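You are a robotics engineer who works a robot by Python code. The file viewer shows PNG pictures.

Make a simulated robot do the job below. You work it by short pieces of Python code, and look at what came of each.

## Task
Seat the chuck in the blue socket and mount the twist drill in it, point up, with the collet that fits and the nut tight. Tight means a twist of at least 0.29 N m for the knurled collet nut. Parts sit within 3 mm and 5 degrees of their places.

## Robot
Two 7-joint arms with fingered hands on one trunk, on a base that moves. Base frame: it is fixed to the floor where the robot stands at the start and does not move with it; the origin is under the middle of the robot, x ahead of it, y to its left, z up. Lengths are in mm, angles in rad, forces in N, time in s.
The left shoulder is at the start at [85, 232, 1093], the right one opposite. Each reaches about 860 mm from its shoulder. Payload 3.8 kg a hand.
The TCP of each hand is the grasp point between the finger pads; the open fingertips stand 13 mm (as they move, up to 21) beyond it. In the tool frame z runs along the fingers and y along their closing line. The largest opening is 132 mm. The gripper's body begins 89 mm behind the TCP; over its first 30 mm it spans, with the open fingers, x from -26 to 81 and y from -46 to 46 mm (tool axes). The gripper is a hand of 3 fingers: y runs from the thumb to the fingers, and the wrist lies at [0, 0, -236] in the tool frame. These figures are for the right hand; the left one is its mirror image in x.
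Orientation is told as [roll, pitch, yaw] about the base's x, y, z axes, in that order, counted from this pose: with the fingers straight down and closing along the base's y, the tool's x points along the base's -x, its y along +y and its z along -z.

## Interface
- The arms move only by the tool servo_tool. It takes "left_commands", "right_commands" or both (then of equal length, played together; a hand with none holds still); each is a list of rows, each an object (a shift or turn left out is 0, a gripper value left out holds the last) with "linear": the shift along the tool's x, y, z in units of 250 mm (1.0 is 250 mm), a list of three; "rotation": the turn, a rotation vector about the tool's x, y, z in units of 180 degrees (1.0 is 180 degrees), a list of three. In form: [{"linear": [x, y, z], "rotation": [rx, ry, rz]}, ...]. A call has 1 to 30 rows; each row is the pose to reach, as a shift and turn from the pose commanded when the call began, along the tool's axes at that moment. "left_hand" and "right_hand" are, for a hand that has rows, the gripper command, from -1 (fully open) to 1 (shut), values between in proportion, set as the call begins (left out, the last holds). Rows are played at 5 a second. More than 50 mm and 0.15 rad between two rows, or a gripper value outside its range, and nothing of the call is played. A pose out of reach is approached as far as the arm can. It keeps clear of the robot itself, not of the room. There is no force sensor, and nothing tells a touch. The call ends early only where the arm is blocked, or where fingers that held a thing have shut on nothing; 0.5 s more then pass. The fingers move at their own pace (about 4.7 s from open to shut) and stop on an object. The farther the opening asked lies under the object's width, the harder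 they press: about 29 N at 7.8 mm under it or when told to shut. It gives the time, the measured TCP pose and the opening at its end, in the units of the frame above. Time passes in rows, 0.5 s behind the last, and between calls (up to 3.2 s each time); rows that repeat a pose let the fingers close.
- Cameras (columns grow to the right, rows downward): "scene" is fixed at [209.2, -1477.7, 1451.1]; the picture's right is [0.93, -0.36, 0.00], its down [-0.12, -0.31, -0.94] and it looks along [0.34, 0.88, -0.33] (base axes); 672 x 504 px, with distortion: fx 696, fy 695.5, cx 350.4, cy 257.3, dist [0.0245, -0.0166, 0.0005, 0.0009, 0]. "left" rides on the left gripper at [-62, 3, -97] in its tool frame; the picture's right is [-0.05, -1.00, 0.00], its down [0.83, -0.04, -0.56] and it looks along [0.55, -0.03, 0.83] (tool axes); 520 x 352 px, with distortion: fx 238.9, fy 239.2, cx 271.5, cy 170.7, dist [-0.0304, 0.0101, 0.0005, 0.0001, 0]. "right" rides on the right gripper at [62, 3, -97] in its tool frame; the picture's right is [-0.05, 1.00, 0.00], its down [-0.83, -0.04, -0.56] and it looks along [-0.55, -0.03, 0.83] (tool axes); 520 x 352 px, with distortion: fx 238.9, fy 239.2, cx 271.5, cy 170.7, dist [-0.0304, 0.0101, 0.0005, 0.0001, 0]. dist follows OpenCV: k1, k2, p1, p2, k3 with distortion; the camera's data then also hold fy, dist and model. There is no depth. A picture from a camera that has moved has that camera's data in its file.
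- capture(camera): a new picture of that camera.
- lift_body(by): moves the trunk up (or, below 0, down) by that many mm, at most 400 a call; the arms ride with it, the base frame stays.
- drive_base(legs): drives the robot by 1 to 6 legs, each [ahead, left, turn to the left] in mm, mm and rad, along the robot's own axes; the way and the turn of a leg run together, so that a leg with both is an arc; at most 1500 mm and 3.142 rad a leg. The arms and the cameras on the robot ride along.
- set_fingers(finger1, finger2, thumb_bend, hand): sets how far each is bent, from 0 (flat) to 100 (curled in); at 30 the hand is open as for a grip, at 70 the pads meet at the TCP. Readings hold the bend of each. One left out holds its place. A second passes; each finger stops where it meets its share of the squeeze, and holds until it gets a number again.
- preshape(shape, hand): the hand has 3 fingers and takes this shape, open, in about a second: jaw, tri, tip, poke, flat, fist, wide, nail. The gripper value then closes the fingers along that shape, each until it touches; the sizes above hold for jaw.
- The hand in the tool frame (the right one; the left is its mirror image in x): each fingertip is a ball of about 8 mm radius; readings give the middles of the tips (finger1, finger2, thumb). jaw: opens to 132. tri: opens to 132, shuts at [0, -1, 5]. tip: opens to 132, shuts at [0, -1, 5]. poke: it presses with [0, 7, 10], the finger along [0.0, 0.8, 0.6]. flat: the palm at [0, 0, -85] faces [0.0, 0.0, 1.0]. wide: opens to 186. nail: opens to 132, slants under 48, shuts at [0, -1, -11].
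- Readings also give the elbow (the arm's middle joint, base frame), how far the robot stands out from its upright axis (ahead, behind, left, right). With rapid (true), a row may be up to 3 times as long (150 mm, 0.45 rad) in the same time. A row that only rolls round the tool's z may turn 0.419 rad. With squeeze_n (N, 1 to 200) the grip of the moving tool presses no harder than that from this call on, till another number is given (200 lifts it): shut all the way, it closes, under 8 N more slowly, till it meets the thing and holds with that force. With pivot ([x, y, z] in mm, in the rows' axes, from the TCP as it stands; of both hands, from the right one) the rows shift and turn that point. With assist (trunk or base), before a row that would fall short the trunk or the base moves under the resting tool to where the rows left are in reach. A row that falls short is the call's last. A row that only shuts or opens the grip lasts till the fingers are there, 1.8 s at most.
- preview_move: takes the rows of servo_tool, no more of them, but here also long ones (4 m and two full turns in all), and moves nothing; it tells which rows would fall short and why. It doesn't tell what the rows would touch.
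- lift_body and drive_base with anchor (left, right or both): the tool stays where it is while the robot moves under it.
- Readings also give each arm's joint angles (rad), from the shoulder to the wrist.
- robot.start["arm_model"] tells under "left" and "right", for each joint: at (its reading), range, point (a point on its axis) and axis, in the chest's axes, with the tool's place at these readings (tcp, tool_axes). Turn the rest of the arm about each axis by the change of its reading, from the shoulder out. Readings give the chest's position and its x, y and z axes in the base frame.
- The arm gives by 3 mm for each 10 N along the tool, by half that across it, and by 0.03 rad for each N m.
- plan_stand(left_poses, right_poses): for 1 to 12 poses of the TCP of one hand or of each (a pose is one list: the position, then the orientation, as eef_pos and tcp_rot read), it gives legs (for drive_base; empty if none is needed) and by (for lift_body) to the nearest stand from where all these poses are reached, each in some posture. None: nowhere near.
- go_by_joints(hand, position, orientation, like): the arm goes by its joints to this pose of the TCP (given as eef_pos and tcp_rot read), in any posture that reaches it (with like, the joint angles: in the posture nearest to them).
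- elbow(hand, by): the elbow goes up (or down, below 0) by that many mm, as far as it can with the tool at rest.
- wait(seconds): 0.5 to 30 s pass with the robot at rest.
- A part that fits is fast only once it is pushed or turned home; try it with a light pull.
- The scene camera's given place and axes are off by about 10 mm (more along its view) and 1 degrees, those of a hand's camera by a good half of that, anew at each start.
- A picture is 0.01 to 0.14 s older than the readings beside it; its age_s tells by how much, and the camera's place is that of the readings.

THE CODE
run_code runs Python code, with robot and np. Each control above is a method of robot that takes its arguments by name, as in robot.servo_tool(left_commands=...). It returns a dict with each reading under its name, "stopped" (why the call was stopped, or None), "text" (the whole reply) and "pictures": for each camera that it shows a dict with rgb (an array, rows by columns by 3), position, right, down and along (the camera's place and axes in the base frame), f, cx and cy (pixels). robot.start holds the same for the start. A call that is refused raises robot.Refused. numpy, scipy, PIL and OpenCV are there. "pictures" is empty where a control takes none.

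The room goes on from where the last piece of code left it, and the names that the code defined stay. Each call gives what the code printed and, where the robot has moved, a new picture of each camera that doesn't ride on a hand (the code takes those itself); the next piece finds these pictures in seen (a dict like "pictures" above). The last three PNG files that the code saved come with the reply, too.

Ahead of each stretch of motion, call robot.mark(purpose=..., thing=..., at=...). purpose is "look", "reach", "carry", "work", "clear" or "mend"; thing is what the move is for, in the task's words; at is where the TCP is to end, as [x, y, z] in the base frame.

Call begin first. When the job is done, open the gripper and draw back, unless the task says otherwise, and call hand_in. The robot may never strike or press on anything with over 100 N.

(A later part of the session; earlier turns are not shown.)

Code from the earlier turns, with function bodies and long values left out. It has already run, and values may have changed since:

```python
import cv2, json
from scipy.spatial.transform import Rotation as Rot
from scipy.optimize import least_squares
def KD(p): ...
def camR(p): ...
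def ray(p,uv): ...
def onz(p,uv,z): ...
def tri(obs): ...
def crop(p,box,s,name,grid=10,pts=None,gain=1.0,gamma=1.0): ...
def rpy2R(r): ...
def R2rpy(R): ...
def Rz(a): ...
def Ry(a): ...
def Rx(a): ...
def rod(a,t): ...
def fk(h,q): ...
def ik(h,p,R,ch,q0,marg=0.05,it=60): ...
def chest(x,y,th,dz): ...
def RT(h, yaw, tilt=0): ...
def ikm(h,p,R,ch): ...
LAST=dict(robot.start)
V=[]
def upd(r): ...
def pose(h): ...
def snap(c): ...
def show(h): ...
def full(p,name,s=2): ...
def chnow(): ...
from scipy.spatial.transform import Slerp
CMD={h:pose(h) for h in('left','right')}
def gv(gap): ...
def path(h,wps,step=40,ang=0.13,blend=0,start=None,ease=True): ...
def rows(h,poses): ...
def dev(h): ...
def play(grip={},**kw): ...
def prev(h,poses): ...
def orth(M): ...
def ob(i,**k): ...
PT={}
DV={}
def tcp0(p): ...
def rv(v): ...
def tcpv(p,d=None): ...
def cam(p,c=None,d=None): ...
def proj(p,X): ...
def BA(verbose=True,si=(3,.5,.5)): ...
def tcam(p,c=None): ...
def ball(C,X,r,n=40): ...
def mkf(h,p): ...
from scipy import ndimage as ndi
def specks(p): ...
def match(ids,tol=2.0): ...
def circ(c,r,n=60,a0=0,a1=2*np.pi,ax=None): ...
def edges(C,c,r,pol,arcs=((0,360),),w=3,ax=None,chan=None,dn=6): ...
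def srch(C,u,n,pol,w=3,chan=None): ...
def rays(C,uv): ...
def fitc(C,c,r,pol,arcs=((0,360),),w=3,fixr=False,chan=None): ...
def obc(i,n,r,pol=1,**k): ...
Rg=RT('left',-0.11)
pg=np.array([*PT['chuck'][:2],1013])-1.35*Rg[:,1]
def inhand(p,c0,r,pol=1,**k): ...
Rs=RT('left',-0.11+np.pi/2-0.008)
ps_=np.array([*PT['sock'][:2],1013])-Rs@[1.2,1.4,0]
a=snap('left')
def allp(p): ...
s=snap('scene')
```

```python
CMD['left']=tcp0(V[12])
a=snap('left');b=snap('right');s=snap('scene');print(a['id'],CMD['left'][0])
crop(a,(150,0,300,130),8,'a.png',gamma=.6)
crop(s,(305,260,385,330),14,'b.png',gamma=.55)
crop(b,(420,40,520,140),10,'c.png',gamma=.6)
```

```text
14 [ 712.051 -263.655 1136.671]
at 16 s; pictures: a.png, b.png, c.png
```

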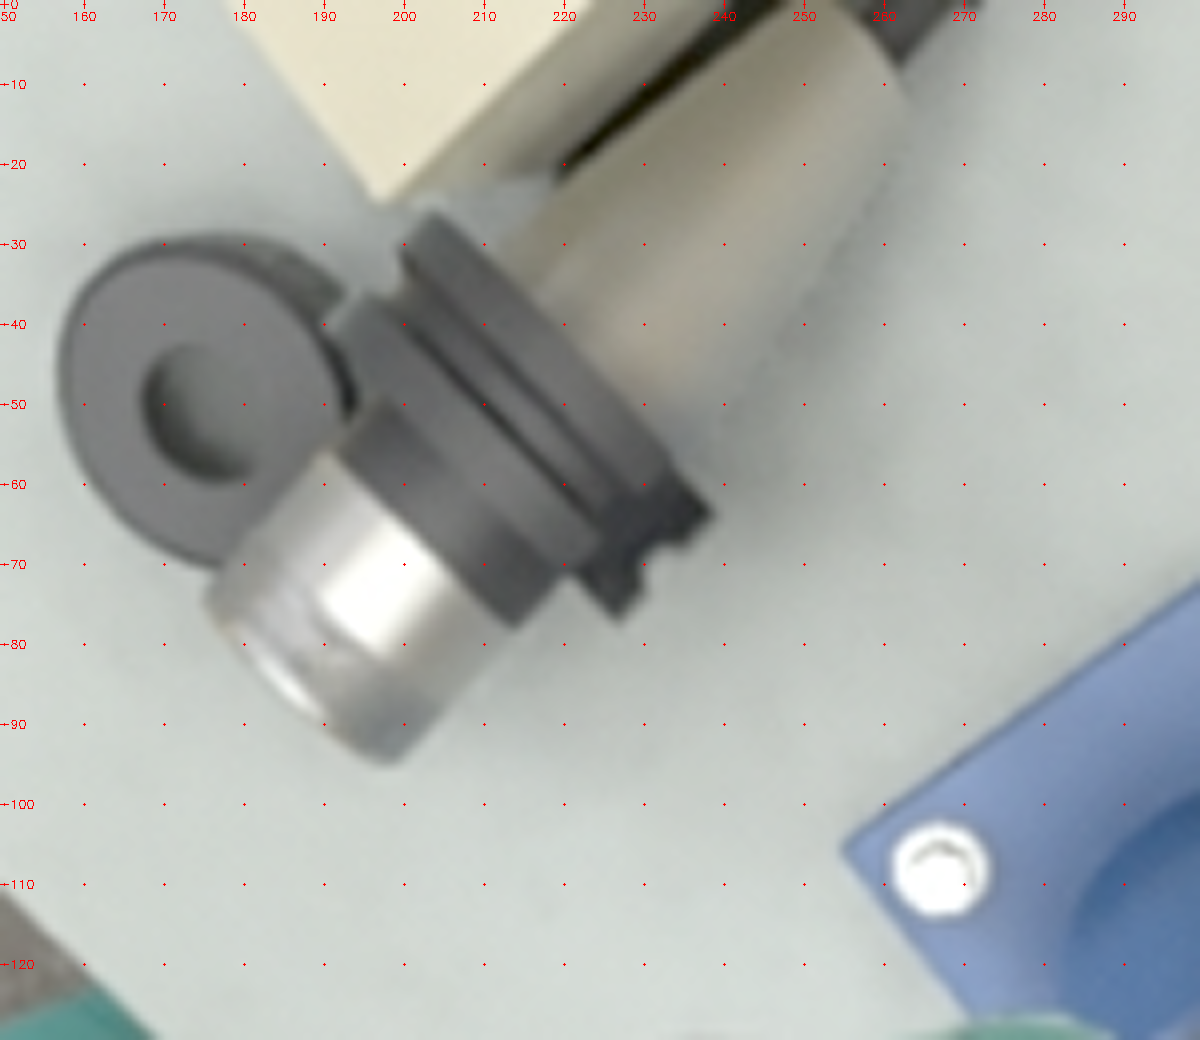

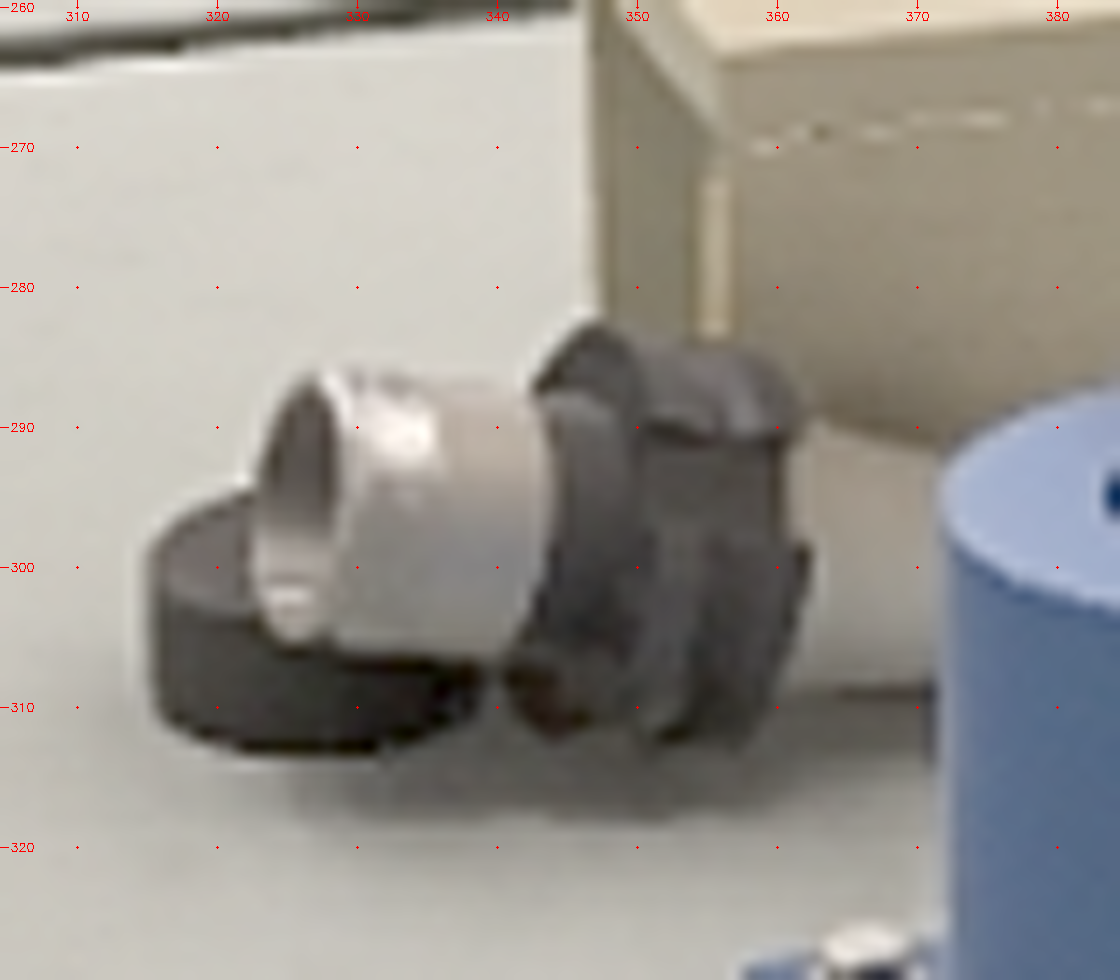

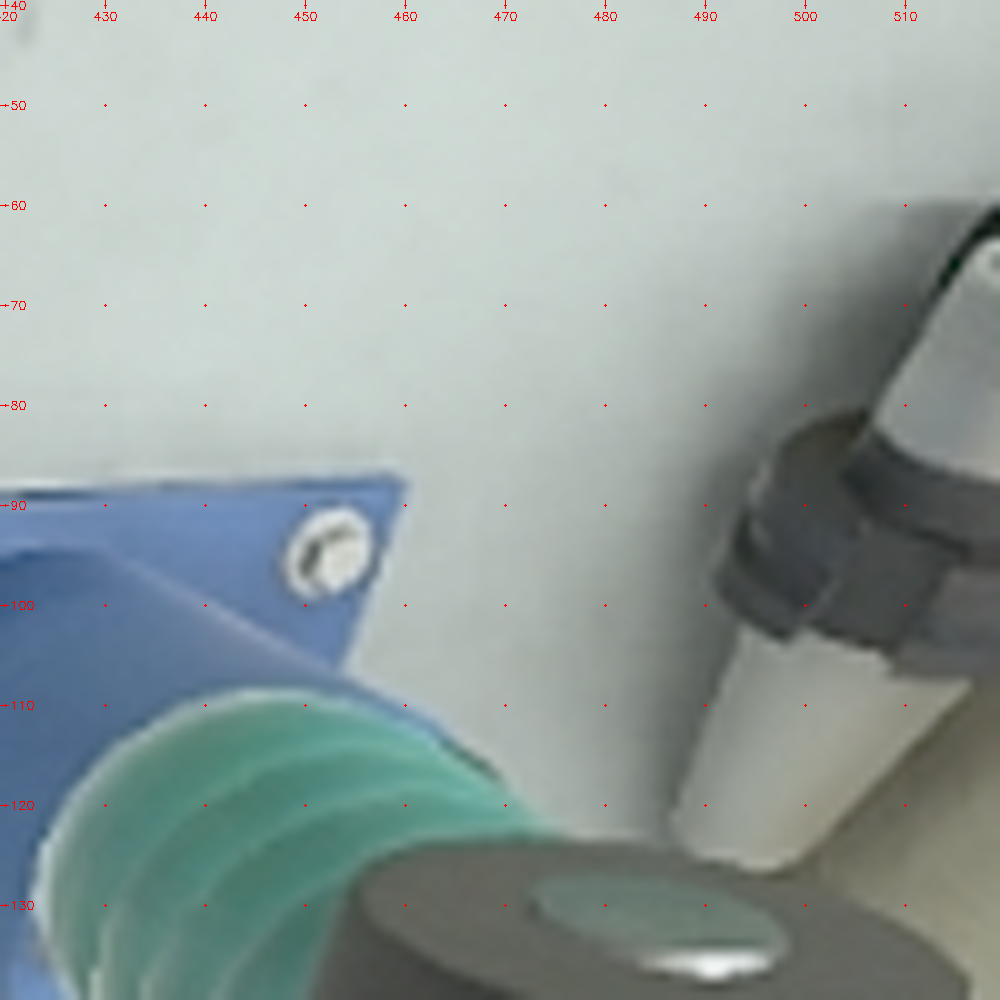

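```python
a2=snap('left');s2=snap('scene');b2=snap('right')
d=np.abs(cv2.GaussianBlur(a2['rgb'].astype(float)-a['rgb'],(0,0),1)).mean(2);print(d[:130,150:300].max(),d.mean())
def chuckpts(o,A):
    # A: columns x (slot direction), y, z (toward nose); o: centre of nose face
    P=[circ(o-s*A[:,2],r,n=36,ax=A) for s,r in [(0,16.25),(0,19.5),(31,20),(45,31.5),(70,31.5),(70,22.3),(136,12.7),(161,7.5)]]
    for sx in(1,-1):
        for sy in(8,-8):P.append(np.array([o+A@[sx*30.5,sy,-s] for s in np.linspace(45,70,10)]))
    return np.vstack(P)
def Aof(az,el,ro): return Rz(az)@Ry(np.pi/2-el)@Rz(ro)
Ca,Cs,Cb=cam(a2),cam(s2),cam(b2)
o,e=tri([(Ca,(185.5,85)),(Cs,(326.3,295.5))]);print(o,e)
t,e=tri([(Ca,(256.5,5)),(Cb,(493.5,122))]);print(t,e,np.linalg.norm(o-t))
u=(o-t)/np.linalg.norm(o-t);az=np.arctan2(u[1],u[0]);el=np.arcsin(u[2]);print(az,el)
X=chuckpts(o,Aof(az,el,np.radians(120)))
crop(a2,(150,0,300,130),8,'a.png',gamma=.6,pts=proj(Ca,X))
crop(s2,(305,260,385,330),14,'b.png',gamma=.55,pts=proj(Cs,X))
crop(b2,(420,40,520,140),10,'c.png',gamma=.6,pts=proj(Cb,X))
```

```text
3.8266621970337433 1.7221234901375981
[ 612.084 -193.934  907.489] [array([ 0.9, -0.3]), array([-0.6, -0.2])]
[ 742.311 -191.013  867.668] [array([-0.9,  0.2]), array([-0.5,  0.4])] 136.21068488614424
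-3.11916845853765 0.2966804283663495
at 16 s; pictures: a.png, b.png, c.png
```

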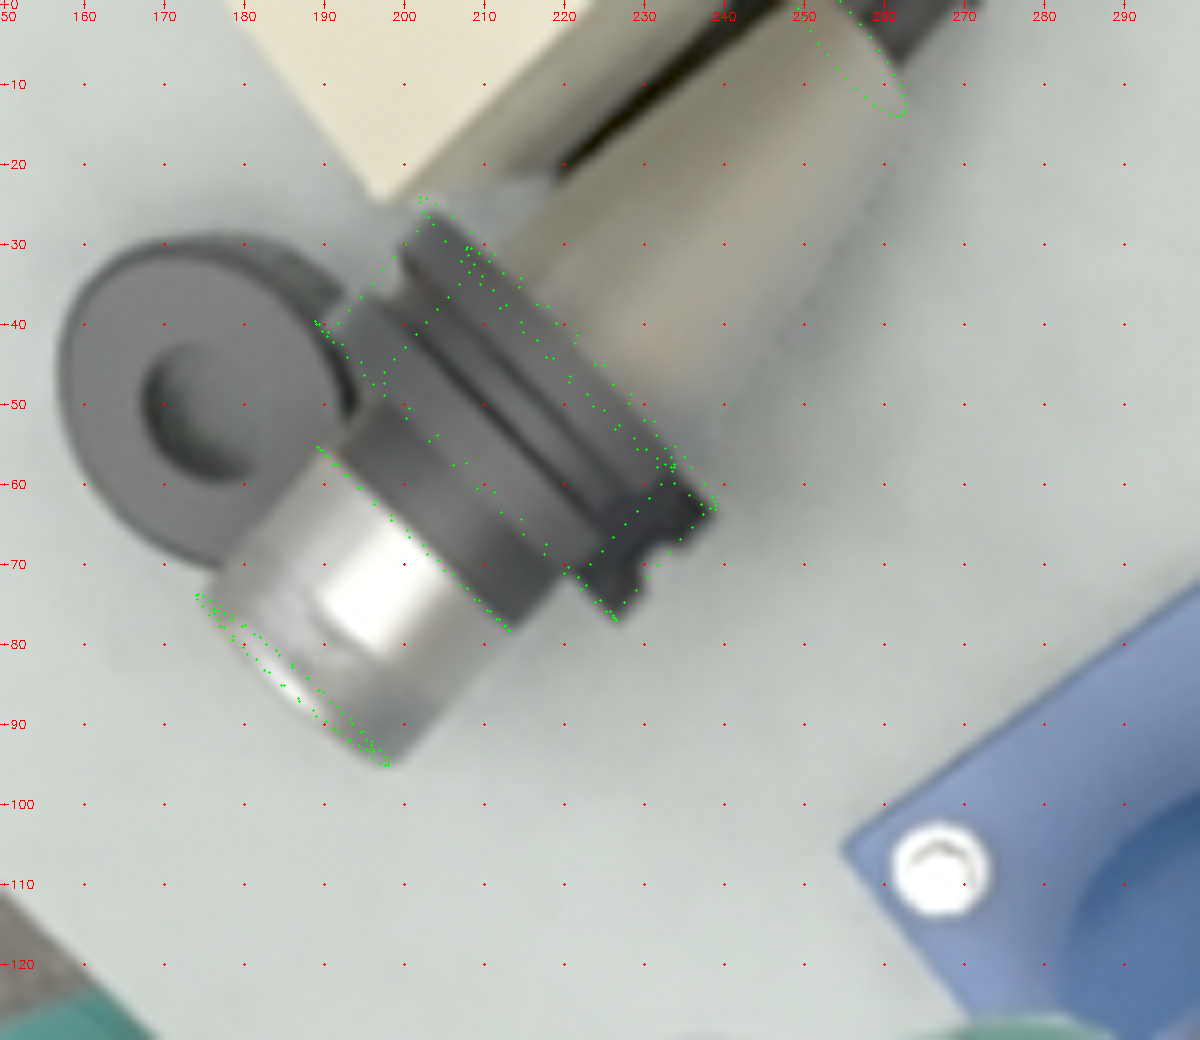

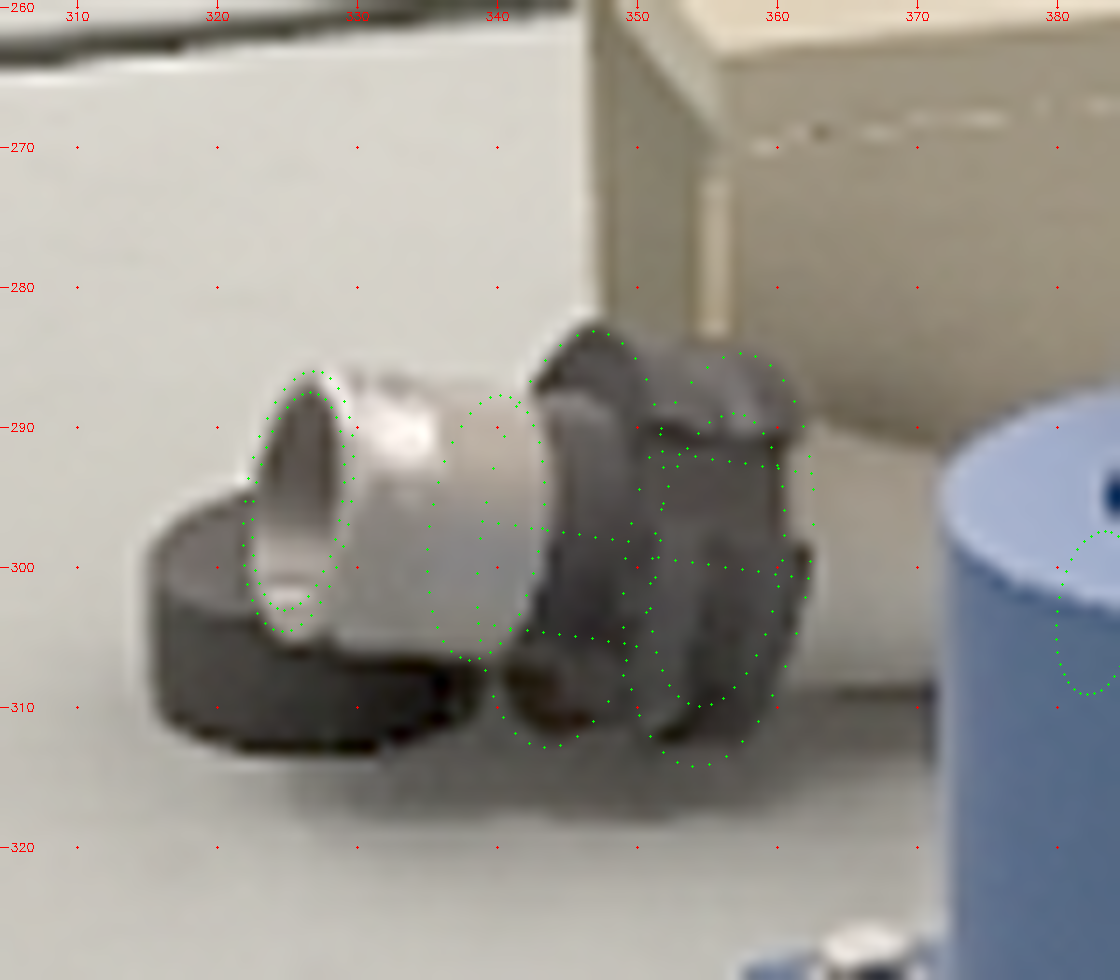

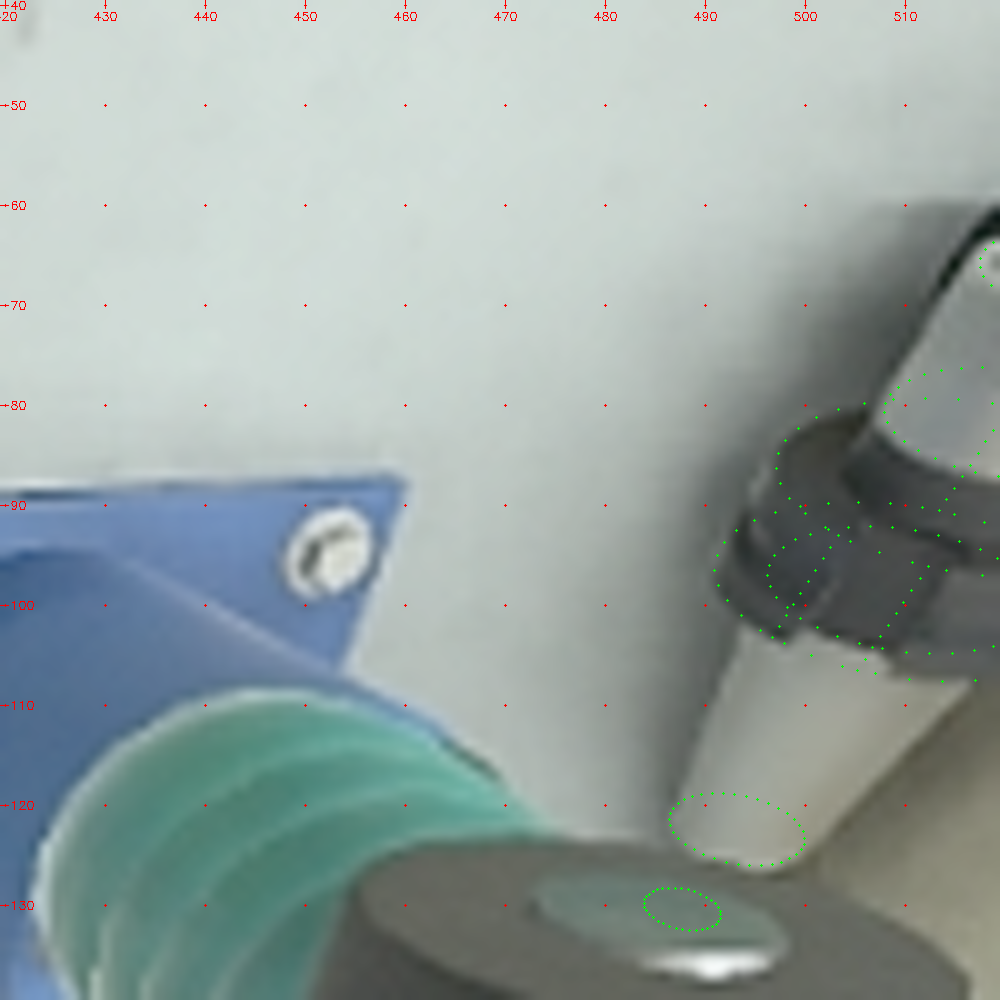

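```python
ob(12,plB=(254.8,105.7),plD=(313,62.8),plC=(357.3,138.3),key2=(305.4,135.2),stA=(197.3,25.2))
BA(False);match([12,10]);BA(False)
DV[a2['id']]=DV[12];Ca=cam(a2)
o,e=tri([(Ca,(185.5,85)),(cam(s2),(326.3,295.5))]);print(o,e)
g=onz(Ca,(214.8,51.5),892.7);t=onz(Ca,(256.5,5),873);print(g,t,np.linalg.norm(g-o))
u=(o-t)/np.linalg.norm(o-t);az=np.arctan2(u[1],u[0]);el=np.arcsin(u[2]);print(az,el)
A0=Aof(az,el,np.radians(125));print(A0)
print('nut',fitc(Ca,[627,-157,885],24.5,1,arcs=((20,220),))[:3])
def gpose(g,a,lam=np.radians(15),beta=np.radians(45),low=2):
    n0=np.array([0,0,1.])-a*a[2];n0/=np.linalg.norm(n0);l0=np.cross(a,n0)
    n=n0*np.cos(lam)-l0*np.sin(lam);l=l0*np.cos(lam)+n0*np.sin(lam);w=a*np.cos(beta)+n*np.sin(beta)
    R=np.c_[np.cross(l,-w),l,-w];return g-low*n-R@[0,.4,4.5],R
pg,Rg=gpose(g,u);print(pg,Rg,[(pg+Rg@T).round() for T in([-12,50,5],[12,50,5],[0,-51,4])])
AH=Rg.T@A0;gH=Rg.T@(g-pg)
Af=Rz(-0.108+np.pi/2);Rf=Af@AH.T;print('final w',-Rf[:,2])
def track(h,poses,q=None):
    q=np.array(LAST[h+'_joint angles']) if q is None else q
    for p,R in poses:
        q,e,el=ik(h,p,R,chnow(),q,it=20);print(np.round(p),q.round(2),round(e,1),el.round())
    return q
gs=np.array([*PT['sock'][:2],959.3+2+12])
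ps=path('left',[(pg-50*Rg[:,2],Rg),(pg,Rg),(pg+[0,-30,130],Rg),(gs+[0,0,110]-Rf@gH,Rf),(gs-Rf@gH,Rf)],step=60,ang=.25)
track('left',ps);prev('left',ps)
for i in (5,8,9,12):
    C=tcam(V[i]);uv={5:[(92,188),(113,138.5)],8:[(102,186),(160,136.5)],9:[(134,179),(195,135.5)],12:[(169.5,175),(229,136)]}[i]
    for w_ in uv:
        o_,d_=ray(C,w_);print(i,(o_+d_*(-22-o_[0])/d_[0]).round())
```

```text
scene [-14.    3.7  -3.6 -11.8  14.8 -10.2  -0.5   0.   -0. ] sd [3.  3.6 2.7 1.6 2.1 1.5 2.7 0.5 0.5]
left [-1.8  6.3 -3.5 -1.2 -0.9  2.6 -1.1 -0.1 -0.1] sd [0.6 0.4 0.6 2.3 1.7 1.7 2.  0.4 0.4]
right [-8.1  1.1 11.4 -3.3  2.4 -0.7  0.7 -0.4  0.1] sd [0.6 0.5 0.6 2.2 1.8 1.6 2.1 0.4 0.4]
bench 859.2199507325191
scene [-13.6   4.   -3.4 -11.7  15.1  -9.9  -0.4   0.   -0. ] sd [2.9 3.5 2.6 1.5 2.  1.4 2.7 0.5 0.5]
left [-1.9  6.4 -3.5 -0.9 -1.2  3.2 -1.3 -0.1 -0.2] sd [0.6 0.4 0.6 2.  1.6 1.5 1.9 0.3 0.4]
right [-8.   1.  11.3 -3.2  2.2 -0.3  0.9 -0.4  0.1] sd [0.6 0.5 0.6 2.1 1.7 1.6 2.  0.4 0.4]
bench 859.5012186132283
[ 612.057 -193.774  907.753] [array([ 1. , -0.4]), array([-0.6, -0.2])]
[ 667.716 -192.3    892.7  ] [ 743.154 -191.699  873.   ] 57.677115611677856
-3.1257672382386725 0.2591007795990106
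[[ 0.16   0.201 -0.966]
 [-0.817  0.577 -0.015]
 [ 0.554  0.792  0.256]]
nut (array([ 627.691, -156.165,  885.   ]), np.float64(25.75940753133846), np.float64(0.1224280241853215))
[ 664.917 -193.036  894.519] [[-0.861  0.051  0.506]
 [ 0.169  0.967  0.191]
 [-0.479  0.25  -0.841]] [array([ 680., -146.,  909.]), array([ 660., -142.,  897.]), array([ 664., -242.,  878.])]
final w [-0.393  0.588  0.707]
[ 704. -257. 1114.] [ 2.11  0.99 -1.45  1.73 -1.18  1.62  0.4 ] 0.0 [ 586.   11. 1332.]
[ 687. -243. 1068.] [ 2.12  1.01 -1.54  1.95 -1.33  1.53  0.36] 0.0 [ 584.   18. 1331.]
[ 670. -229. 1022.] [ 2.1   1.01 -1.63  2.15 -1.52  1.47  0.37] 0.0 [ 587.   18. 1324.]
[ 654. -215.  976.] [ 2.06  0.96 -1.74  2.33 -1.78  1.45  0.41] 0.0 [ 597.    9. 1310.]
[ 644. -201.  929.] [ 1.99  0.89 -1.88  2.44 -2.06  1.48  0.46] 0.0 [ 611.   -5. 1283.]
[ 665. -197.  911.] [ 1.93  0.9  -1.9   2.37 -2.13  1.45  0.41] 0.0 [ 613.    2. 1268.]
[ 665. -210.  967.] [ 2.06  0.94 -1.81  2.38 -1.94  1.47  0.34] 0.0 [ 600.    3. 1307.]
[ 665. -223. 1024.] [ 2.19  0.97 -1.73  2.35 -1.76  1.49  0.25] 0.0 [ 583.    3. 1343.]
[ 668. -236. 1030.] [ 2.17  0.99 -1.68  2.27 -1.65  1.44  0.36] 0.0 [ 582.    9. 1342.]
[ 670. -249. 1036.] [ 2.15  1.01 -1.64  2.2  -1.57  1.4   0.48] 0.0 [ 581.   16. 1338.]
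[ 673. -263. 1042.] [ 2.12  1.03 -1.59  2.14 -1.5   1.35  0.61] 0.0 [ 581.   24. 1332.]
[ 675. -276. 1048.] [ 2.09  1.06 -1.55  2.11 -1.45  1.3   0.76] 0.0 [ 580.   33. 1326.]
[ 678. -289. 1054.] [ 2.06  1.08 -1.51  2.09 -1.42  1.23  0.92] 0.0 [ 579.   43. 1319.]
[ 681. -303. 1060.] [ 2.03  1.11 -1.48  2.09 -1.41  1.15  1.11] 0.0 [ 577.   52. 1312.]
[ 683. -316. 1065.] [ 1.99  1.14 -1.45  2.1  -1.43  1.07  1.32] 0.0 [ 575.   61. 1305.]
[ 686. -329. 1071.] [ 1.96  1.16 -1.43  2.13 -1.49  0.98  1.57] 0.0 [ 573.   68. 1300.]
[ 689. -343. 1077.] [ 1.94  1.17 -1.42  2.17 -1.59  0.9   1.86] 0.0 [ 573.   73. 1294.]
[ 691. -356. 1083.] [ 1.9   1.16 -1.39  2.21 -1.75  0.85  2.21] 0.0 [ 575.   74. 1286.]
[ 693. -364. 1064.] [ 1.79  1.13 -1.34  2.25 -1.96  0.87  2.46] 0.0 [ 585.   72. 1259.]
[ 693. -364. 1006.] [ 1.58  1.07 -1.29  2.26 -2.16  0.9   2.48] 0.0 [ 594.   73. 1201.]
[ 693. -364.  976.] [ 1.43  1.02 -1.21  2.25 -2.24  0.95  2.43] 0.0 [ 593.   74. 1158.]
every row is in reach
left fingertips at the last pose, as now bent (base frame): [[687.0, -362.0, 965.0], [696.0, -376.0, 982.0], [697.0, -364.0, 975.0]]
5 [-22.  57. -50.]
5 [-22.  67. -21.]
8 [-22.  54. -49.]
8 [-22.  51. -17.]
9 [-22.  47. -45.]
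9 [-22.  38. -15.]
12 [-22.  38. -42.]
12 [-22.  24. -14.]
at 16 s; pictures: scene
```

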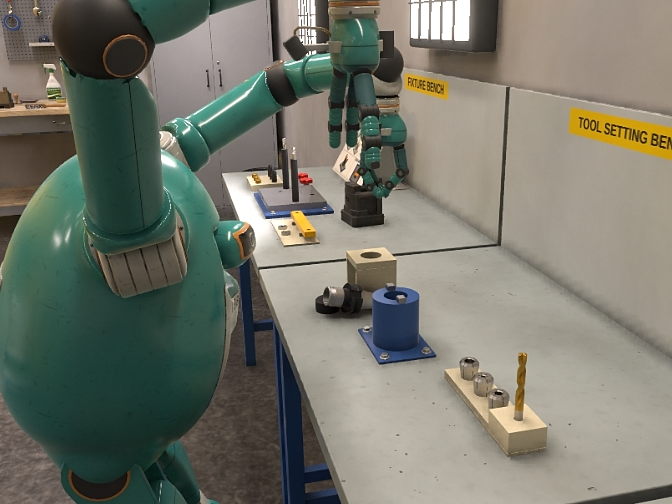

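```python
CMD['left']=tcpv(V[12])
robot.mark(purpose='mend',thing='chuck',at=pg.tolist())
play(left=path('left',[(pg+[-12,-9,50],Rg)],step=20,ang=.1),grip={'left':gv(86)})
a=snap('left');C=cam(a);print(a['id'])
crop(a,(130,20,430,260),4,'a.png',gamma=.6,pts=np.vstack([proj(C,chuckpts(o,A0)),allp(a)]),grid=20)
```

```text
t 19.5 stop None left [654.0, -204.9, 945.1] [0.29, -0.496, -0.193] gap 84.6 [[-12.0, 50.3, 5.8], [12.0, 51.3, 5.1], [-0.4, -51.8, 5.0]] q [1.857, 0.946, -1.681, 2.414, -2.04, 1.602, 0.339]
   cmd [ 652.917 -202.036  944.519] dev [ 1.083 -2.864  0.581] [0.002 0.003 0.002]
20
at 19 s; pictures: scene, a.png
```

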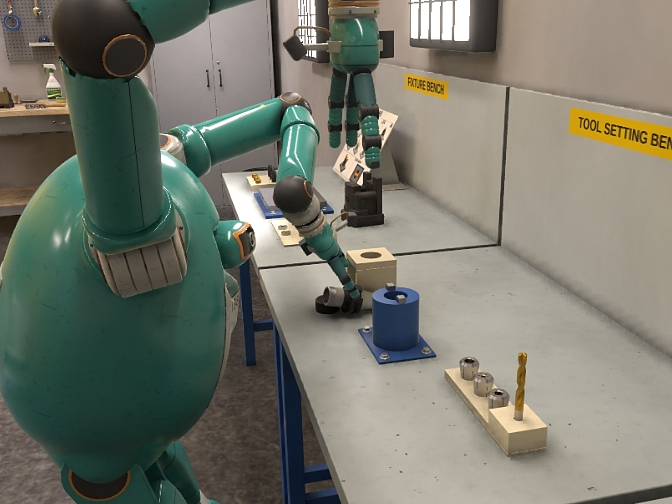

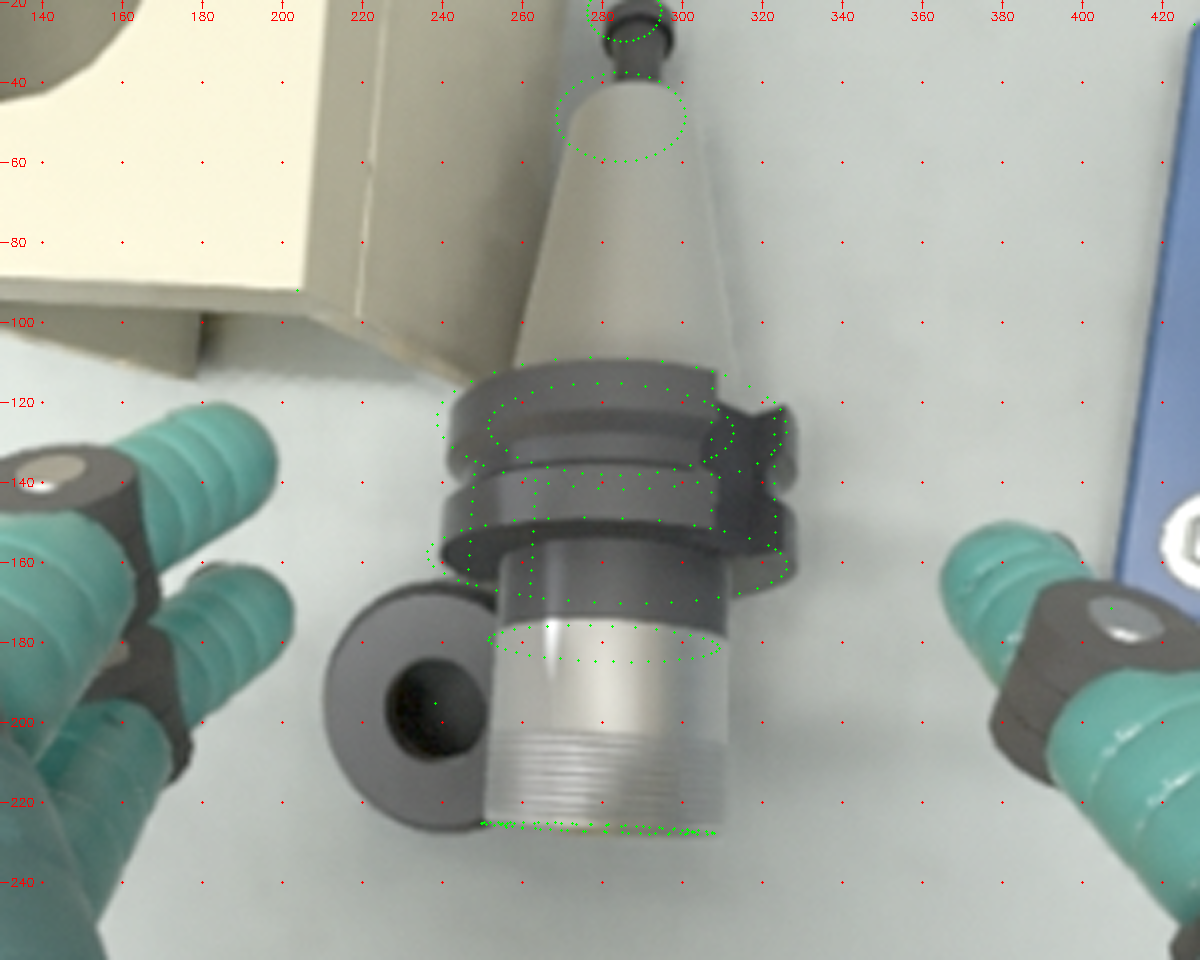

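```python
t0,R0_=tcp0(a);print(t0-CMD['left'][0])
off=t0-CMD['left'][0]
CMD['left']=(CMD['left'][0]+.6*off,CMD['left'][1])
pg2=pg+[0,-1.5,0]-.4*off
play(left=path('left',[(pg2,Rg)],step=15))
b=snap('left');crop(b,(130,60,430,300),4,'a.png',gamma=.6,grid=20)
if not LAST['stopped']:
    play(left=[CMD['left']]*2,grip={'left':1})
    a=snap('left');print(a['id'],LAST['left_bend']);crop(a,(130,60,430,300),4,'b.png',gamma=.6,grid=20)
```

```text
[ 1.166 -1.726  0.343]
t 20.9 stop None left [664.3, -192.6, 893.3] [0.29, -0.496, -0.193] gap 84.6 [[-12.0, 50.3, 5.8], [12.0, 51.3, 5.1], [-0.4, -51.8, 5.0]] q [1.765, 0.93, -1.778, 2.365, -2.204, 1.548, 0.349]
   cmd [ 664.451 -193.846  894.382] dev [-0.151  1.246 -1.082] [0.002 0.003 0.002]
t 22.9 stop None left [664.7, -192.9, 893.3] [0.288, -0.497, -0.192] gap 55.2 [[-11.3, 34.4, 5.3], [12.4, 32.4, 4.9], [0.1, -39.5, 3.7]] q [1.765, 0.93, -1.778, 2.365, -2.204, 1.546, 0.349]
   cmd [ 664.451 -193.846  894.382] dev [ 0.249  0.946 -1.082] [-0.     0.003  0.002]
22 [54.0, 55.0, 52.0]
at 23 s; pictures: scene, a.png, b.png
```

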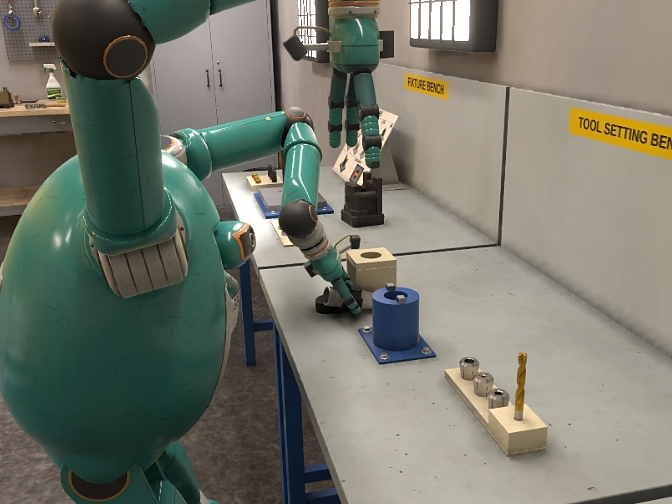

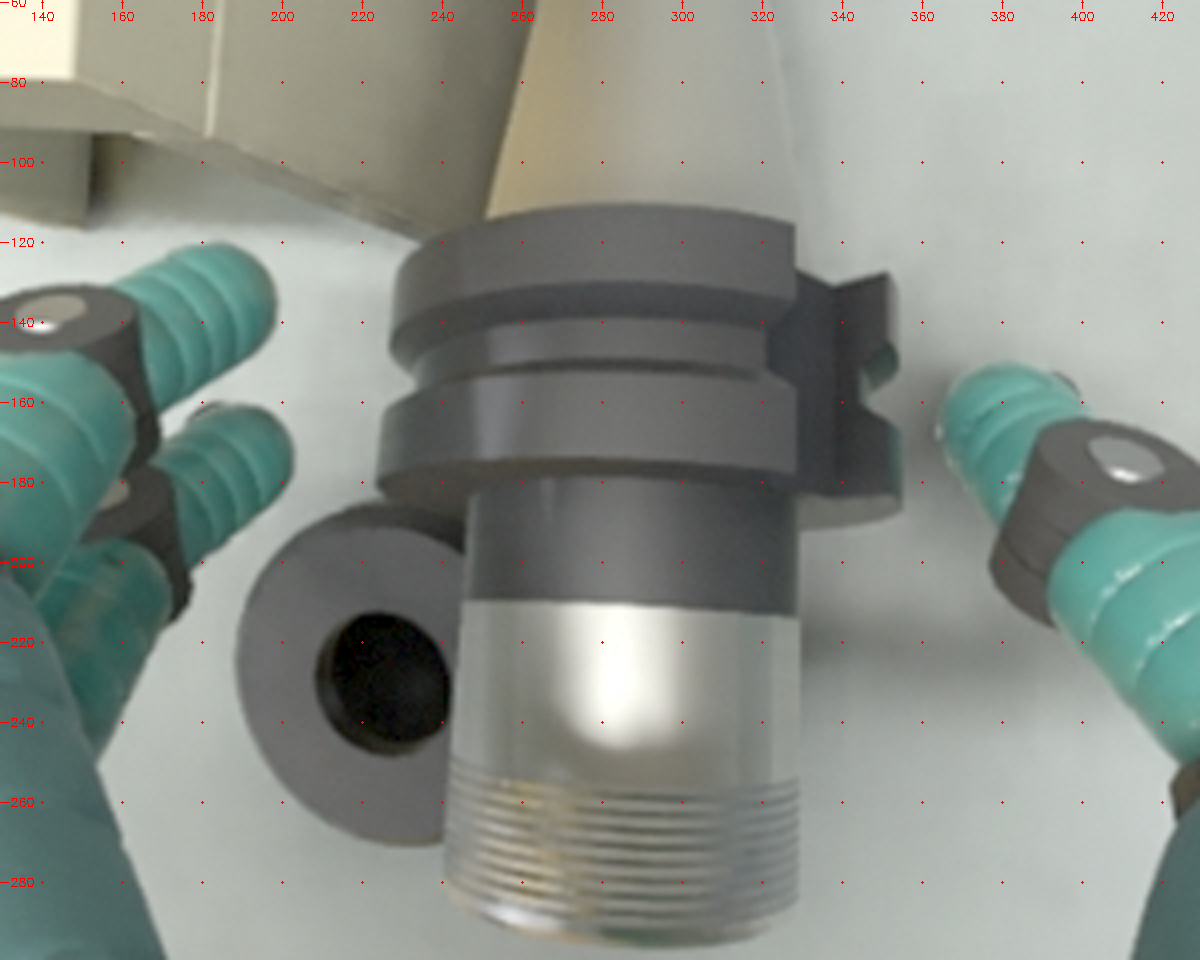

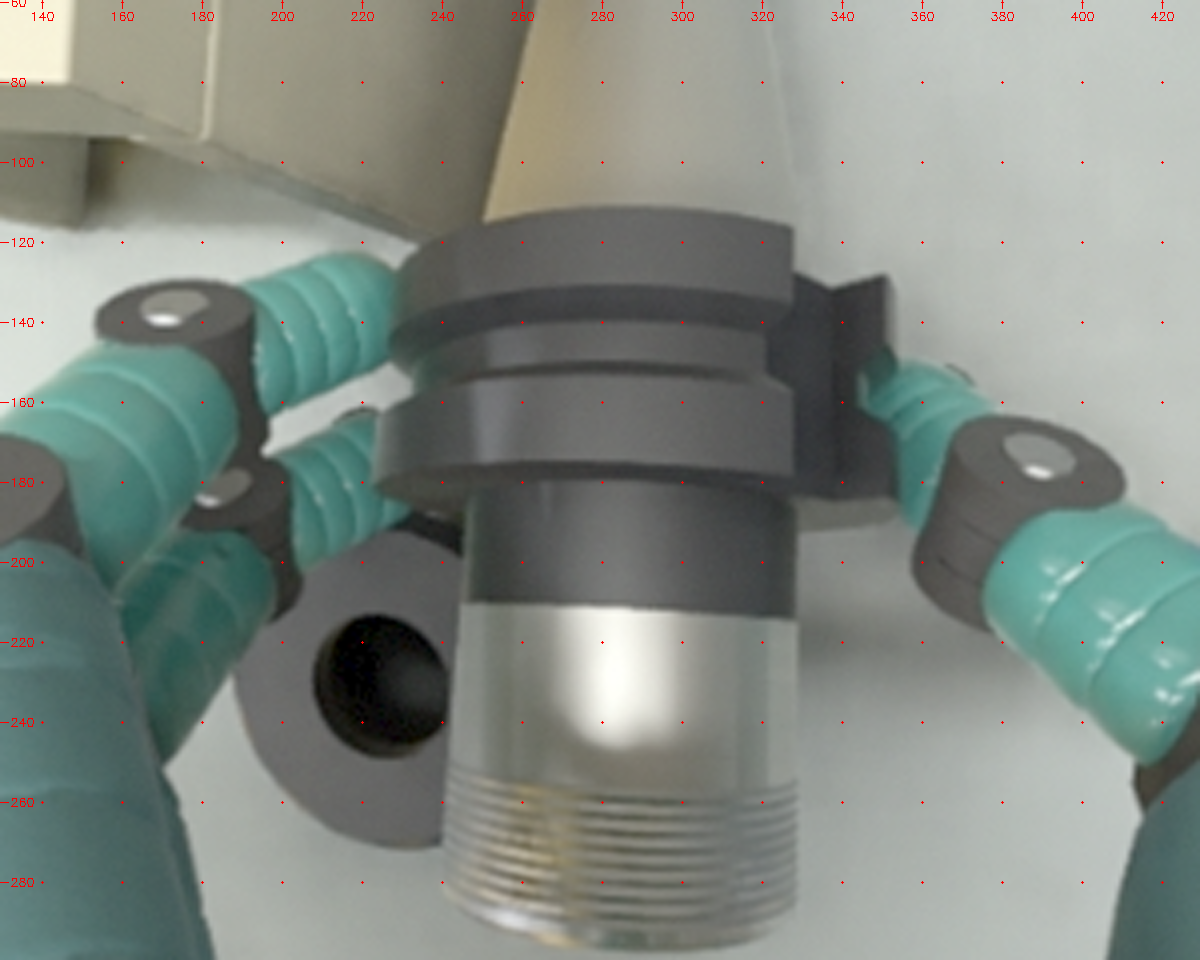

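```python
def smooth(h,wps,n,start=None,**k):
    d=path(h,wps,step=k.get('step',1.),ang=k.get('ang',.005),blend=k.get('blend',0),start=start,ease=False);d=[start or CMD[h]]+d
    w=np.minimum(np.minimum(np.arange(1,n+1),np.arange(n,0,-1)),k.get('ramp',4)).astype(float);f=np.cumsum(w)/w.sum()*(len(d)-1)
    P_=np.array([x[0] for x in d]);sl=Slerp(np.arange(len(d)),Rot.from_matrix([x[1] for x in d]))
    return [(np.array([np.interp(t,np.arange(len(d)),P_[:,j]) for j in range(3)]),sl(min(t,len(d)-1)).as_matrix()) for t in f]
robot.mark(purpose='mend',thing='chuck',at=[693,-364,980])
play(left=smooth('left',[(pg2+[0,-9,11],Rg)],5))
a=snap('left');print(a['id'],LAST['left_bend']);crop(a,(130,60,430,300),4,'b.png',gamma=.6,grid=20);full(a,'a.png')
```

```text
t 24.2 stop None left [665.5, -201.8, 905.2] [0.289, -0.493, -0.193] gap 54.7 [[-11.3, 34.4, 5.3], [12.4, 32.4, 4.9], [0.1, -39.5, 3.7]] q [1.789, 0.916, -1.749, 2.358, -2.152, 1.56, 0.34]
   cmd [ 664.451 -202.846  905.382] dev [ 1.049  1.046 -0.182] [0.001 0.006 0.001]
23 [54.0, 56.0, 52.0]
at 24 s; pictures: scene, b.png, a.png
```

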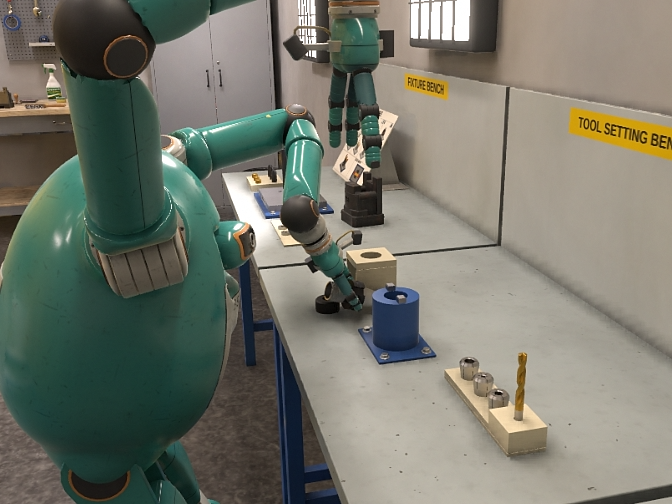

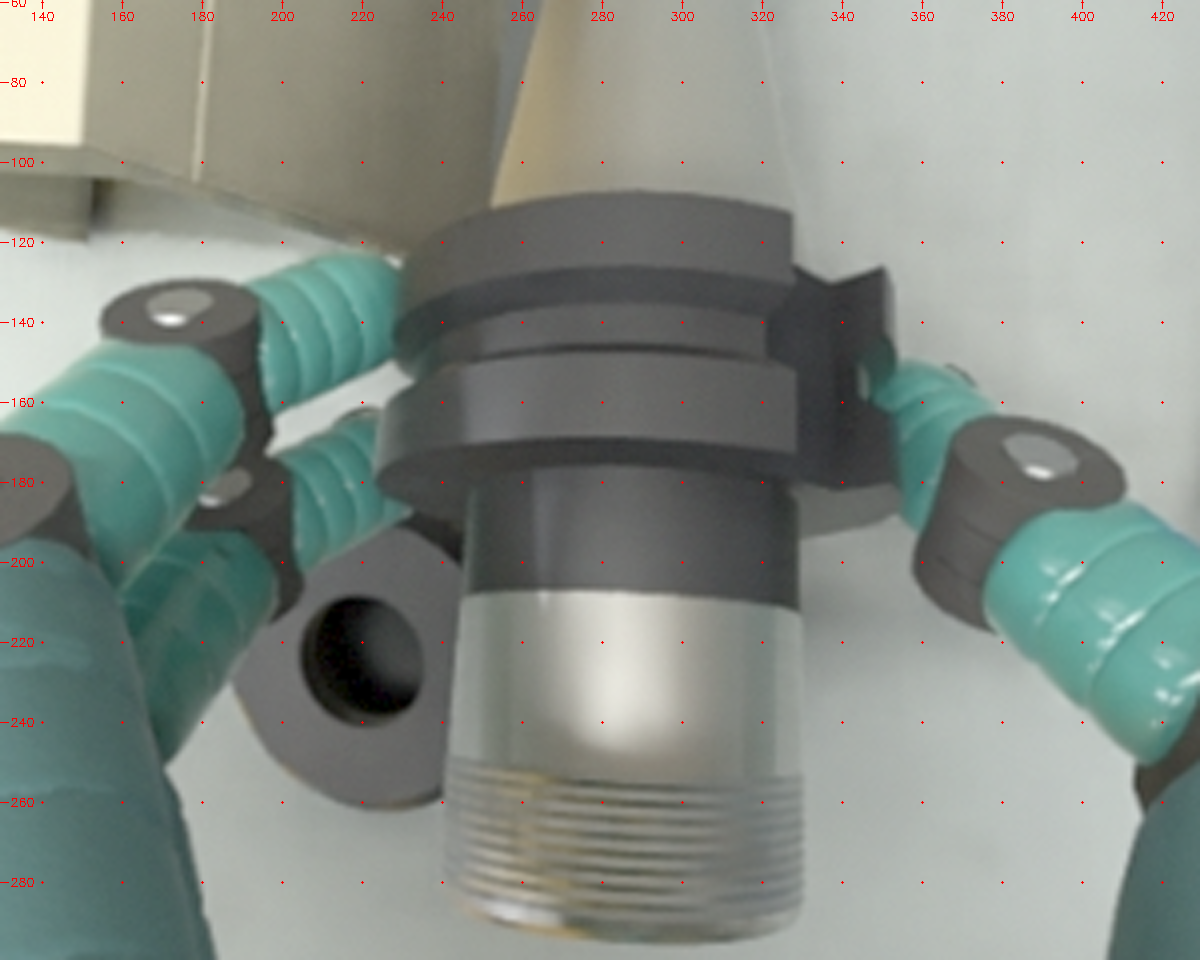

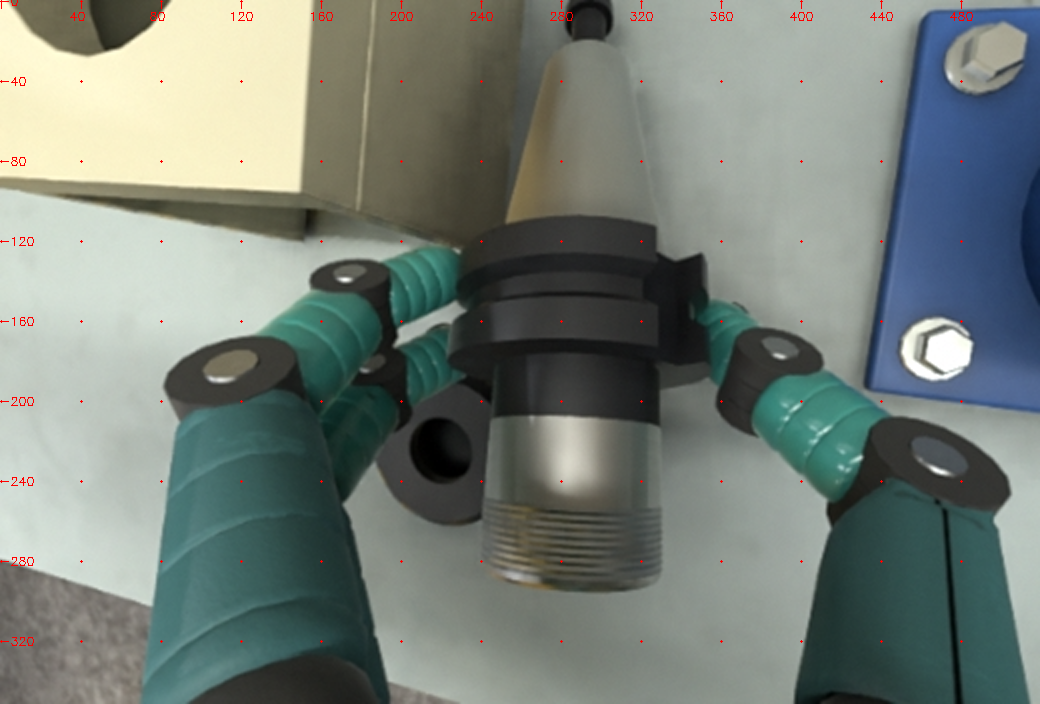

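```python
def chuck_curves(camo):
    # camo: camera place in the chuck frame (z toward nose, origin at the nose face); gives points, tangents
    P=[];T=[];ph=np.arctan2(camo[1],camo[0]);D=np.hypot(camo[0],camo[1])
    for s,r in [(31,20),(45,31.5),(70,31.5)]:
        h=np.arccos(min(r/D,1))*.85
        for t in np.linspace(ph-h,ph+h,17):
            if r>30 and abs(np.sin(t))*r<10.5:continue
            P.append([r*np.cos(t),r*np.sin(t),-s]);T.append([-np.sin(t),np.cos(t),0])
    for s0,s1,r0,r1,n in [(3,29,20,20,8),(85,132,20.3,13.4,12)]:
        k=(r1-r0)/(s1-s0)
        for sg in(1,-1):
            t=ph+sg*np.arccos(np.clip((r0+k*(-camo[2]-s0))/D,-1,1))
            for s in np.linspace(s0,s1,n):
                r=r0+k*(s-s0);P.append([r*np.cos(t),r*np.sin(t),-s]);T.append([k*np.cos(t),k*np.sin(t),-1])
    for sx in(1,-1):
        for sy in(8.05,-8.05):
            if np.cos(np.arctan2(sy,sx*30.45)-ph)>.6:
                for s in(47,49,51,64,66,68):P.append([sx*30.45,sy,-s]);T.append([0,0,1])
    return np.array(P),np.array(T)
def fitpose(Cs_,o,A,curves,ws=(6,4,2.5,1.5),ctr=np.array([0,0,-57.4]),pri=(5,5,5,.1,.1,.1)):
    o=np.array(o,float)
    for w in ws:
        dat=[]
        for C in Cs_:
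            P_,T=curves(A.T@(C['position']-o));X=o+P_@A.T;u=proj(C,X);tg=proj(C,X+.1*T@A.T)-u;n=np.c_[tg[:,1],-tg[:,0]];n/=np.linalg.norm(n,axis=1)[:,None]
            s=np.arange(-w-1,w+1.01,.1);Q=u[:,None]+s[None,:,None]*n[:,None];im=(C['rgb']/255.)**.6
            d=sum(ndi.gaussian_filter1d(ndi.map_coordinates(im[...,c],[Q[...,1],Q[...,0]],order=3,mode='nearest'),4,axis=1,order=1)[:,10:-10]**2 for c in range(3))
            j=d.argmax(1);ok=(j>0)&(j<d.shape[1]-1)&(d.max(1)>.04*np.median(d.max(1)));dat.append((C,P_[ok],(u+s[10:-10][j][:,None]*n)[ok],n[ok]))
        c0=o+A@ctr
        def f(x):
            B=rv(x[3:])@A;oo=c0+x[:3]-B@ctr
            return np.concatenate([((proj(C,oo+P_@B.T)-E)*n).sum(1) for C,P_,E,n in dat]+[.3*x/np.array(pri)])
        r=least_squares(f,np.zeros(6),loss='cauchy',f_scale=w/4,x_scale=[1,1,1,.02,.02,.02]);A=rv(r.x[3:])@A;o=c0+r.x[:3]-A@ctr
    return o,A,np.median(abs(r.fun))
oH=gH+57.4*AH[:,2];A_=AH
for i in(21,22,23):
    oH,A_,e=fitpose([tcam(V[i])],oH,A_,chuck_curves,ws=(8,6,4,2.5,1.5));print(i,oH-57.4*A_[:,2],A_[:,2],A_[:,0],np.degrees(np.arccos(-A_[2,2])),e)
    t,R=tcp0(V[i]);print('  stud',t+R@(oH-159*A_[:,2]))
crop(a,(180,0,400,300),4,'b.png',gamma=.6,grid=0,pts=proj(tcam(a),chuckpts(oH,A_)))
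```

```text
21 [-1.501 -2.983  4.104] [ 0.713  0.007 -0.701] [-0.551 -0.614 -0.566] 45.46463234525575 0.20956370931590096
  stud [ 766.14  -193.308  863.92 ]
22 [-1.25  -2.524  3.79 ] [ 0.711  0.011 -0.704] [-0.548 -0.619 -0.563] 45.28996631996661 0.15199598513656187
  stud [ 765.623 -194.032  864.196]
23 [-0.831 -2.471  4.15 ] [ 0.651  0.013 -0.759] [-0.584 -0.631 -0.511] 40.596435559532445 0.1758033016865418
  stud [ 763.469 -200.541  867.025]
at 24 s; pictures: b.png
```

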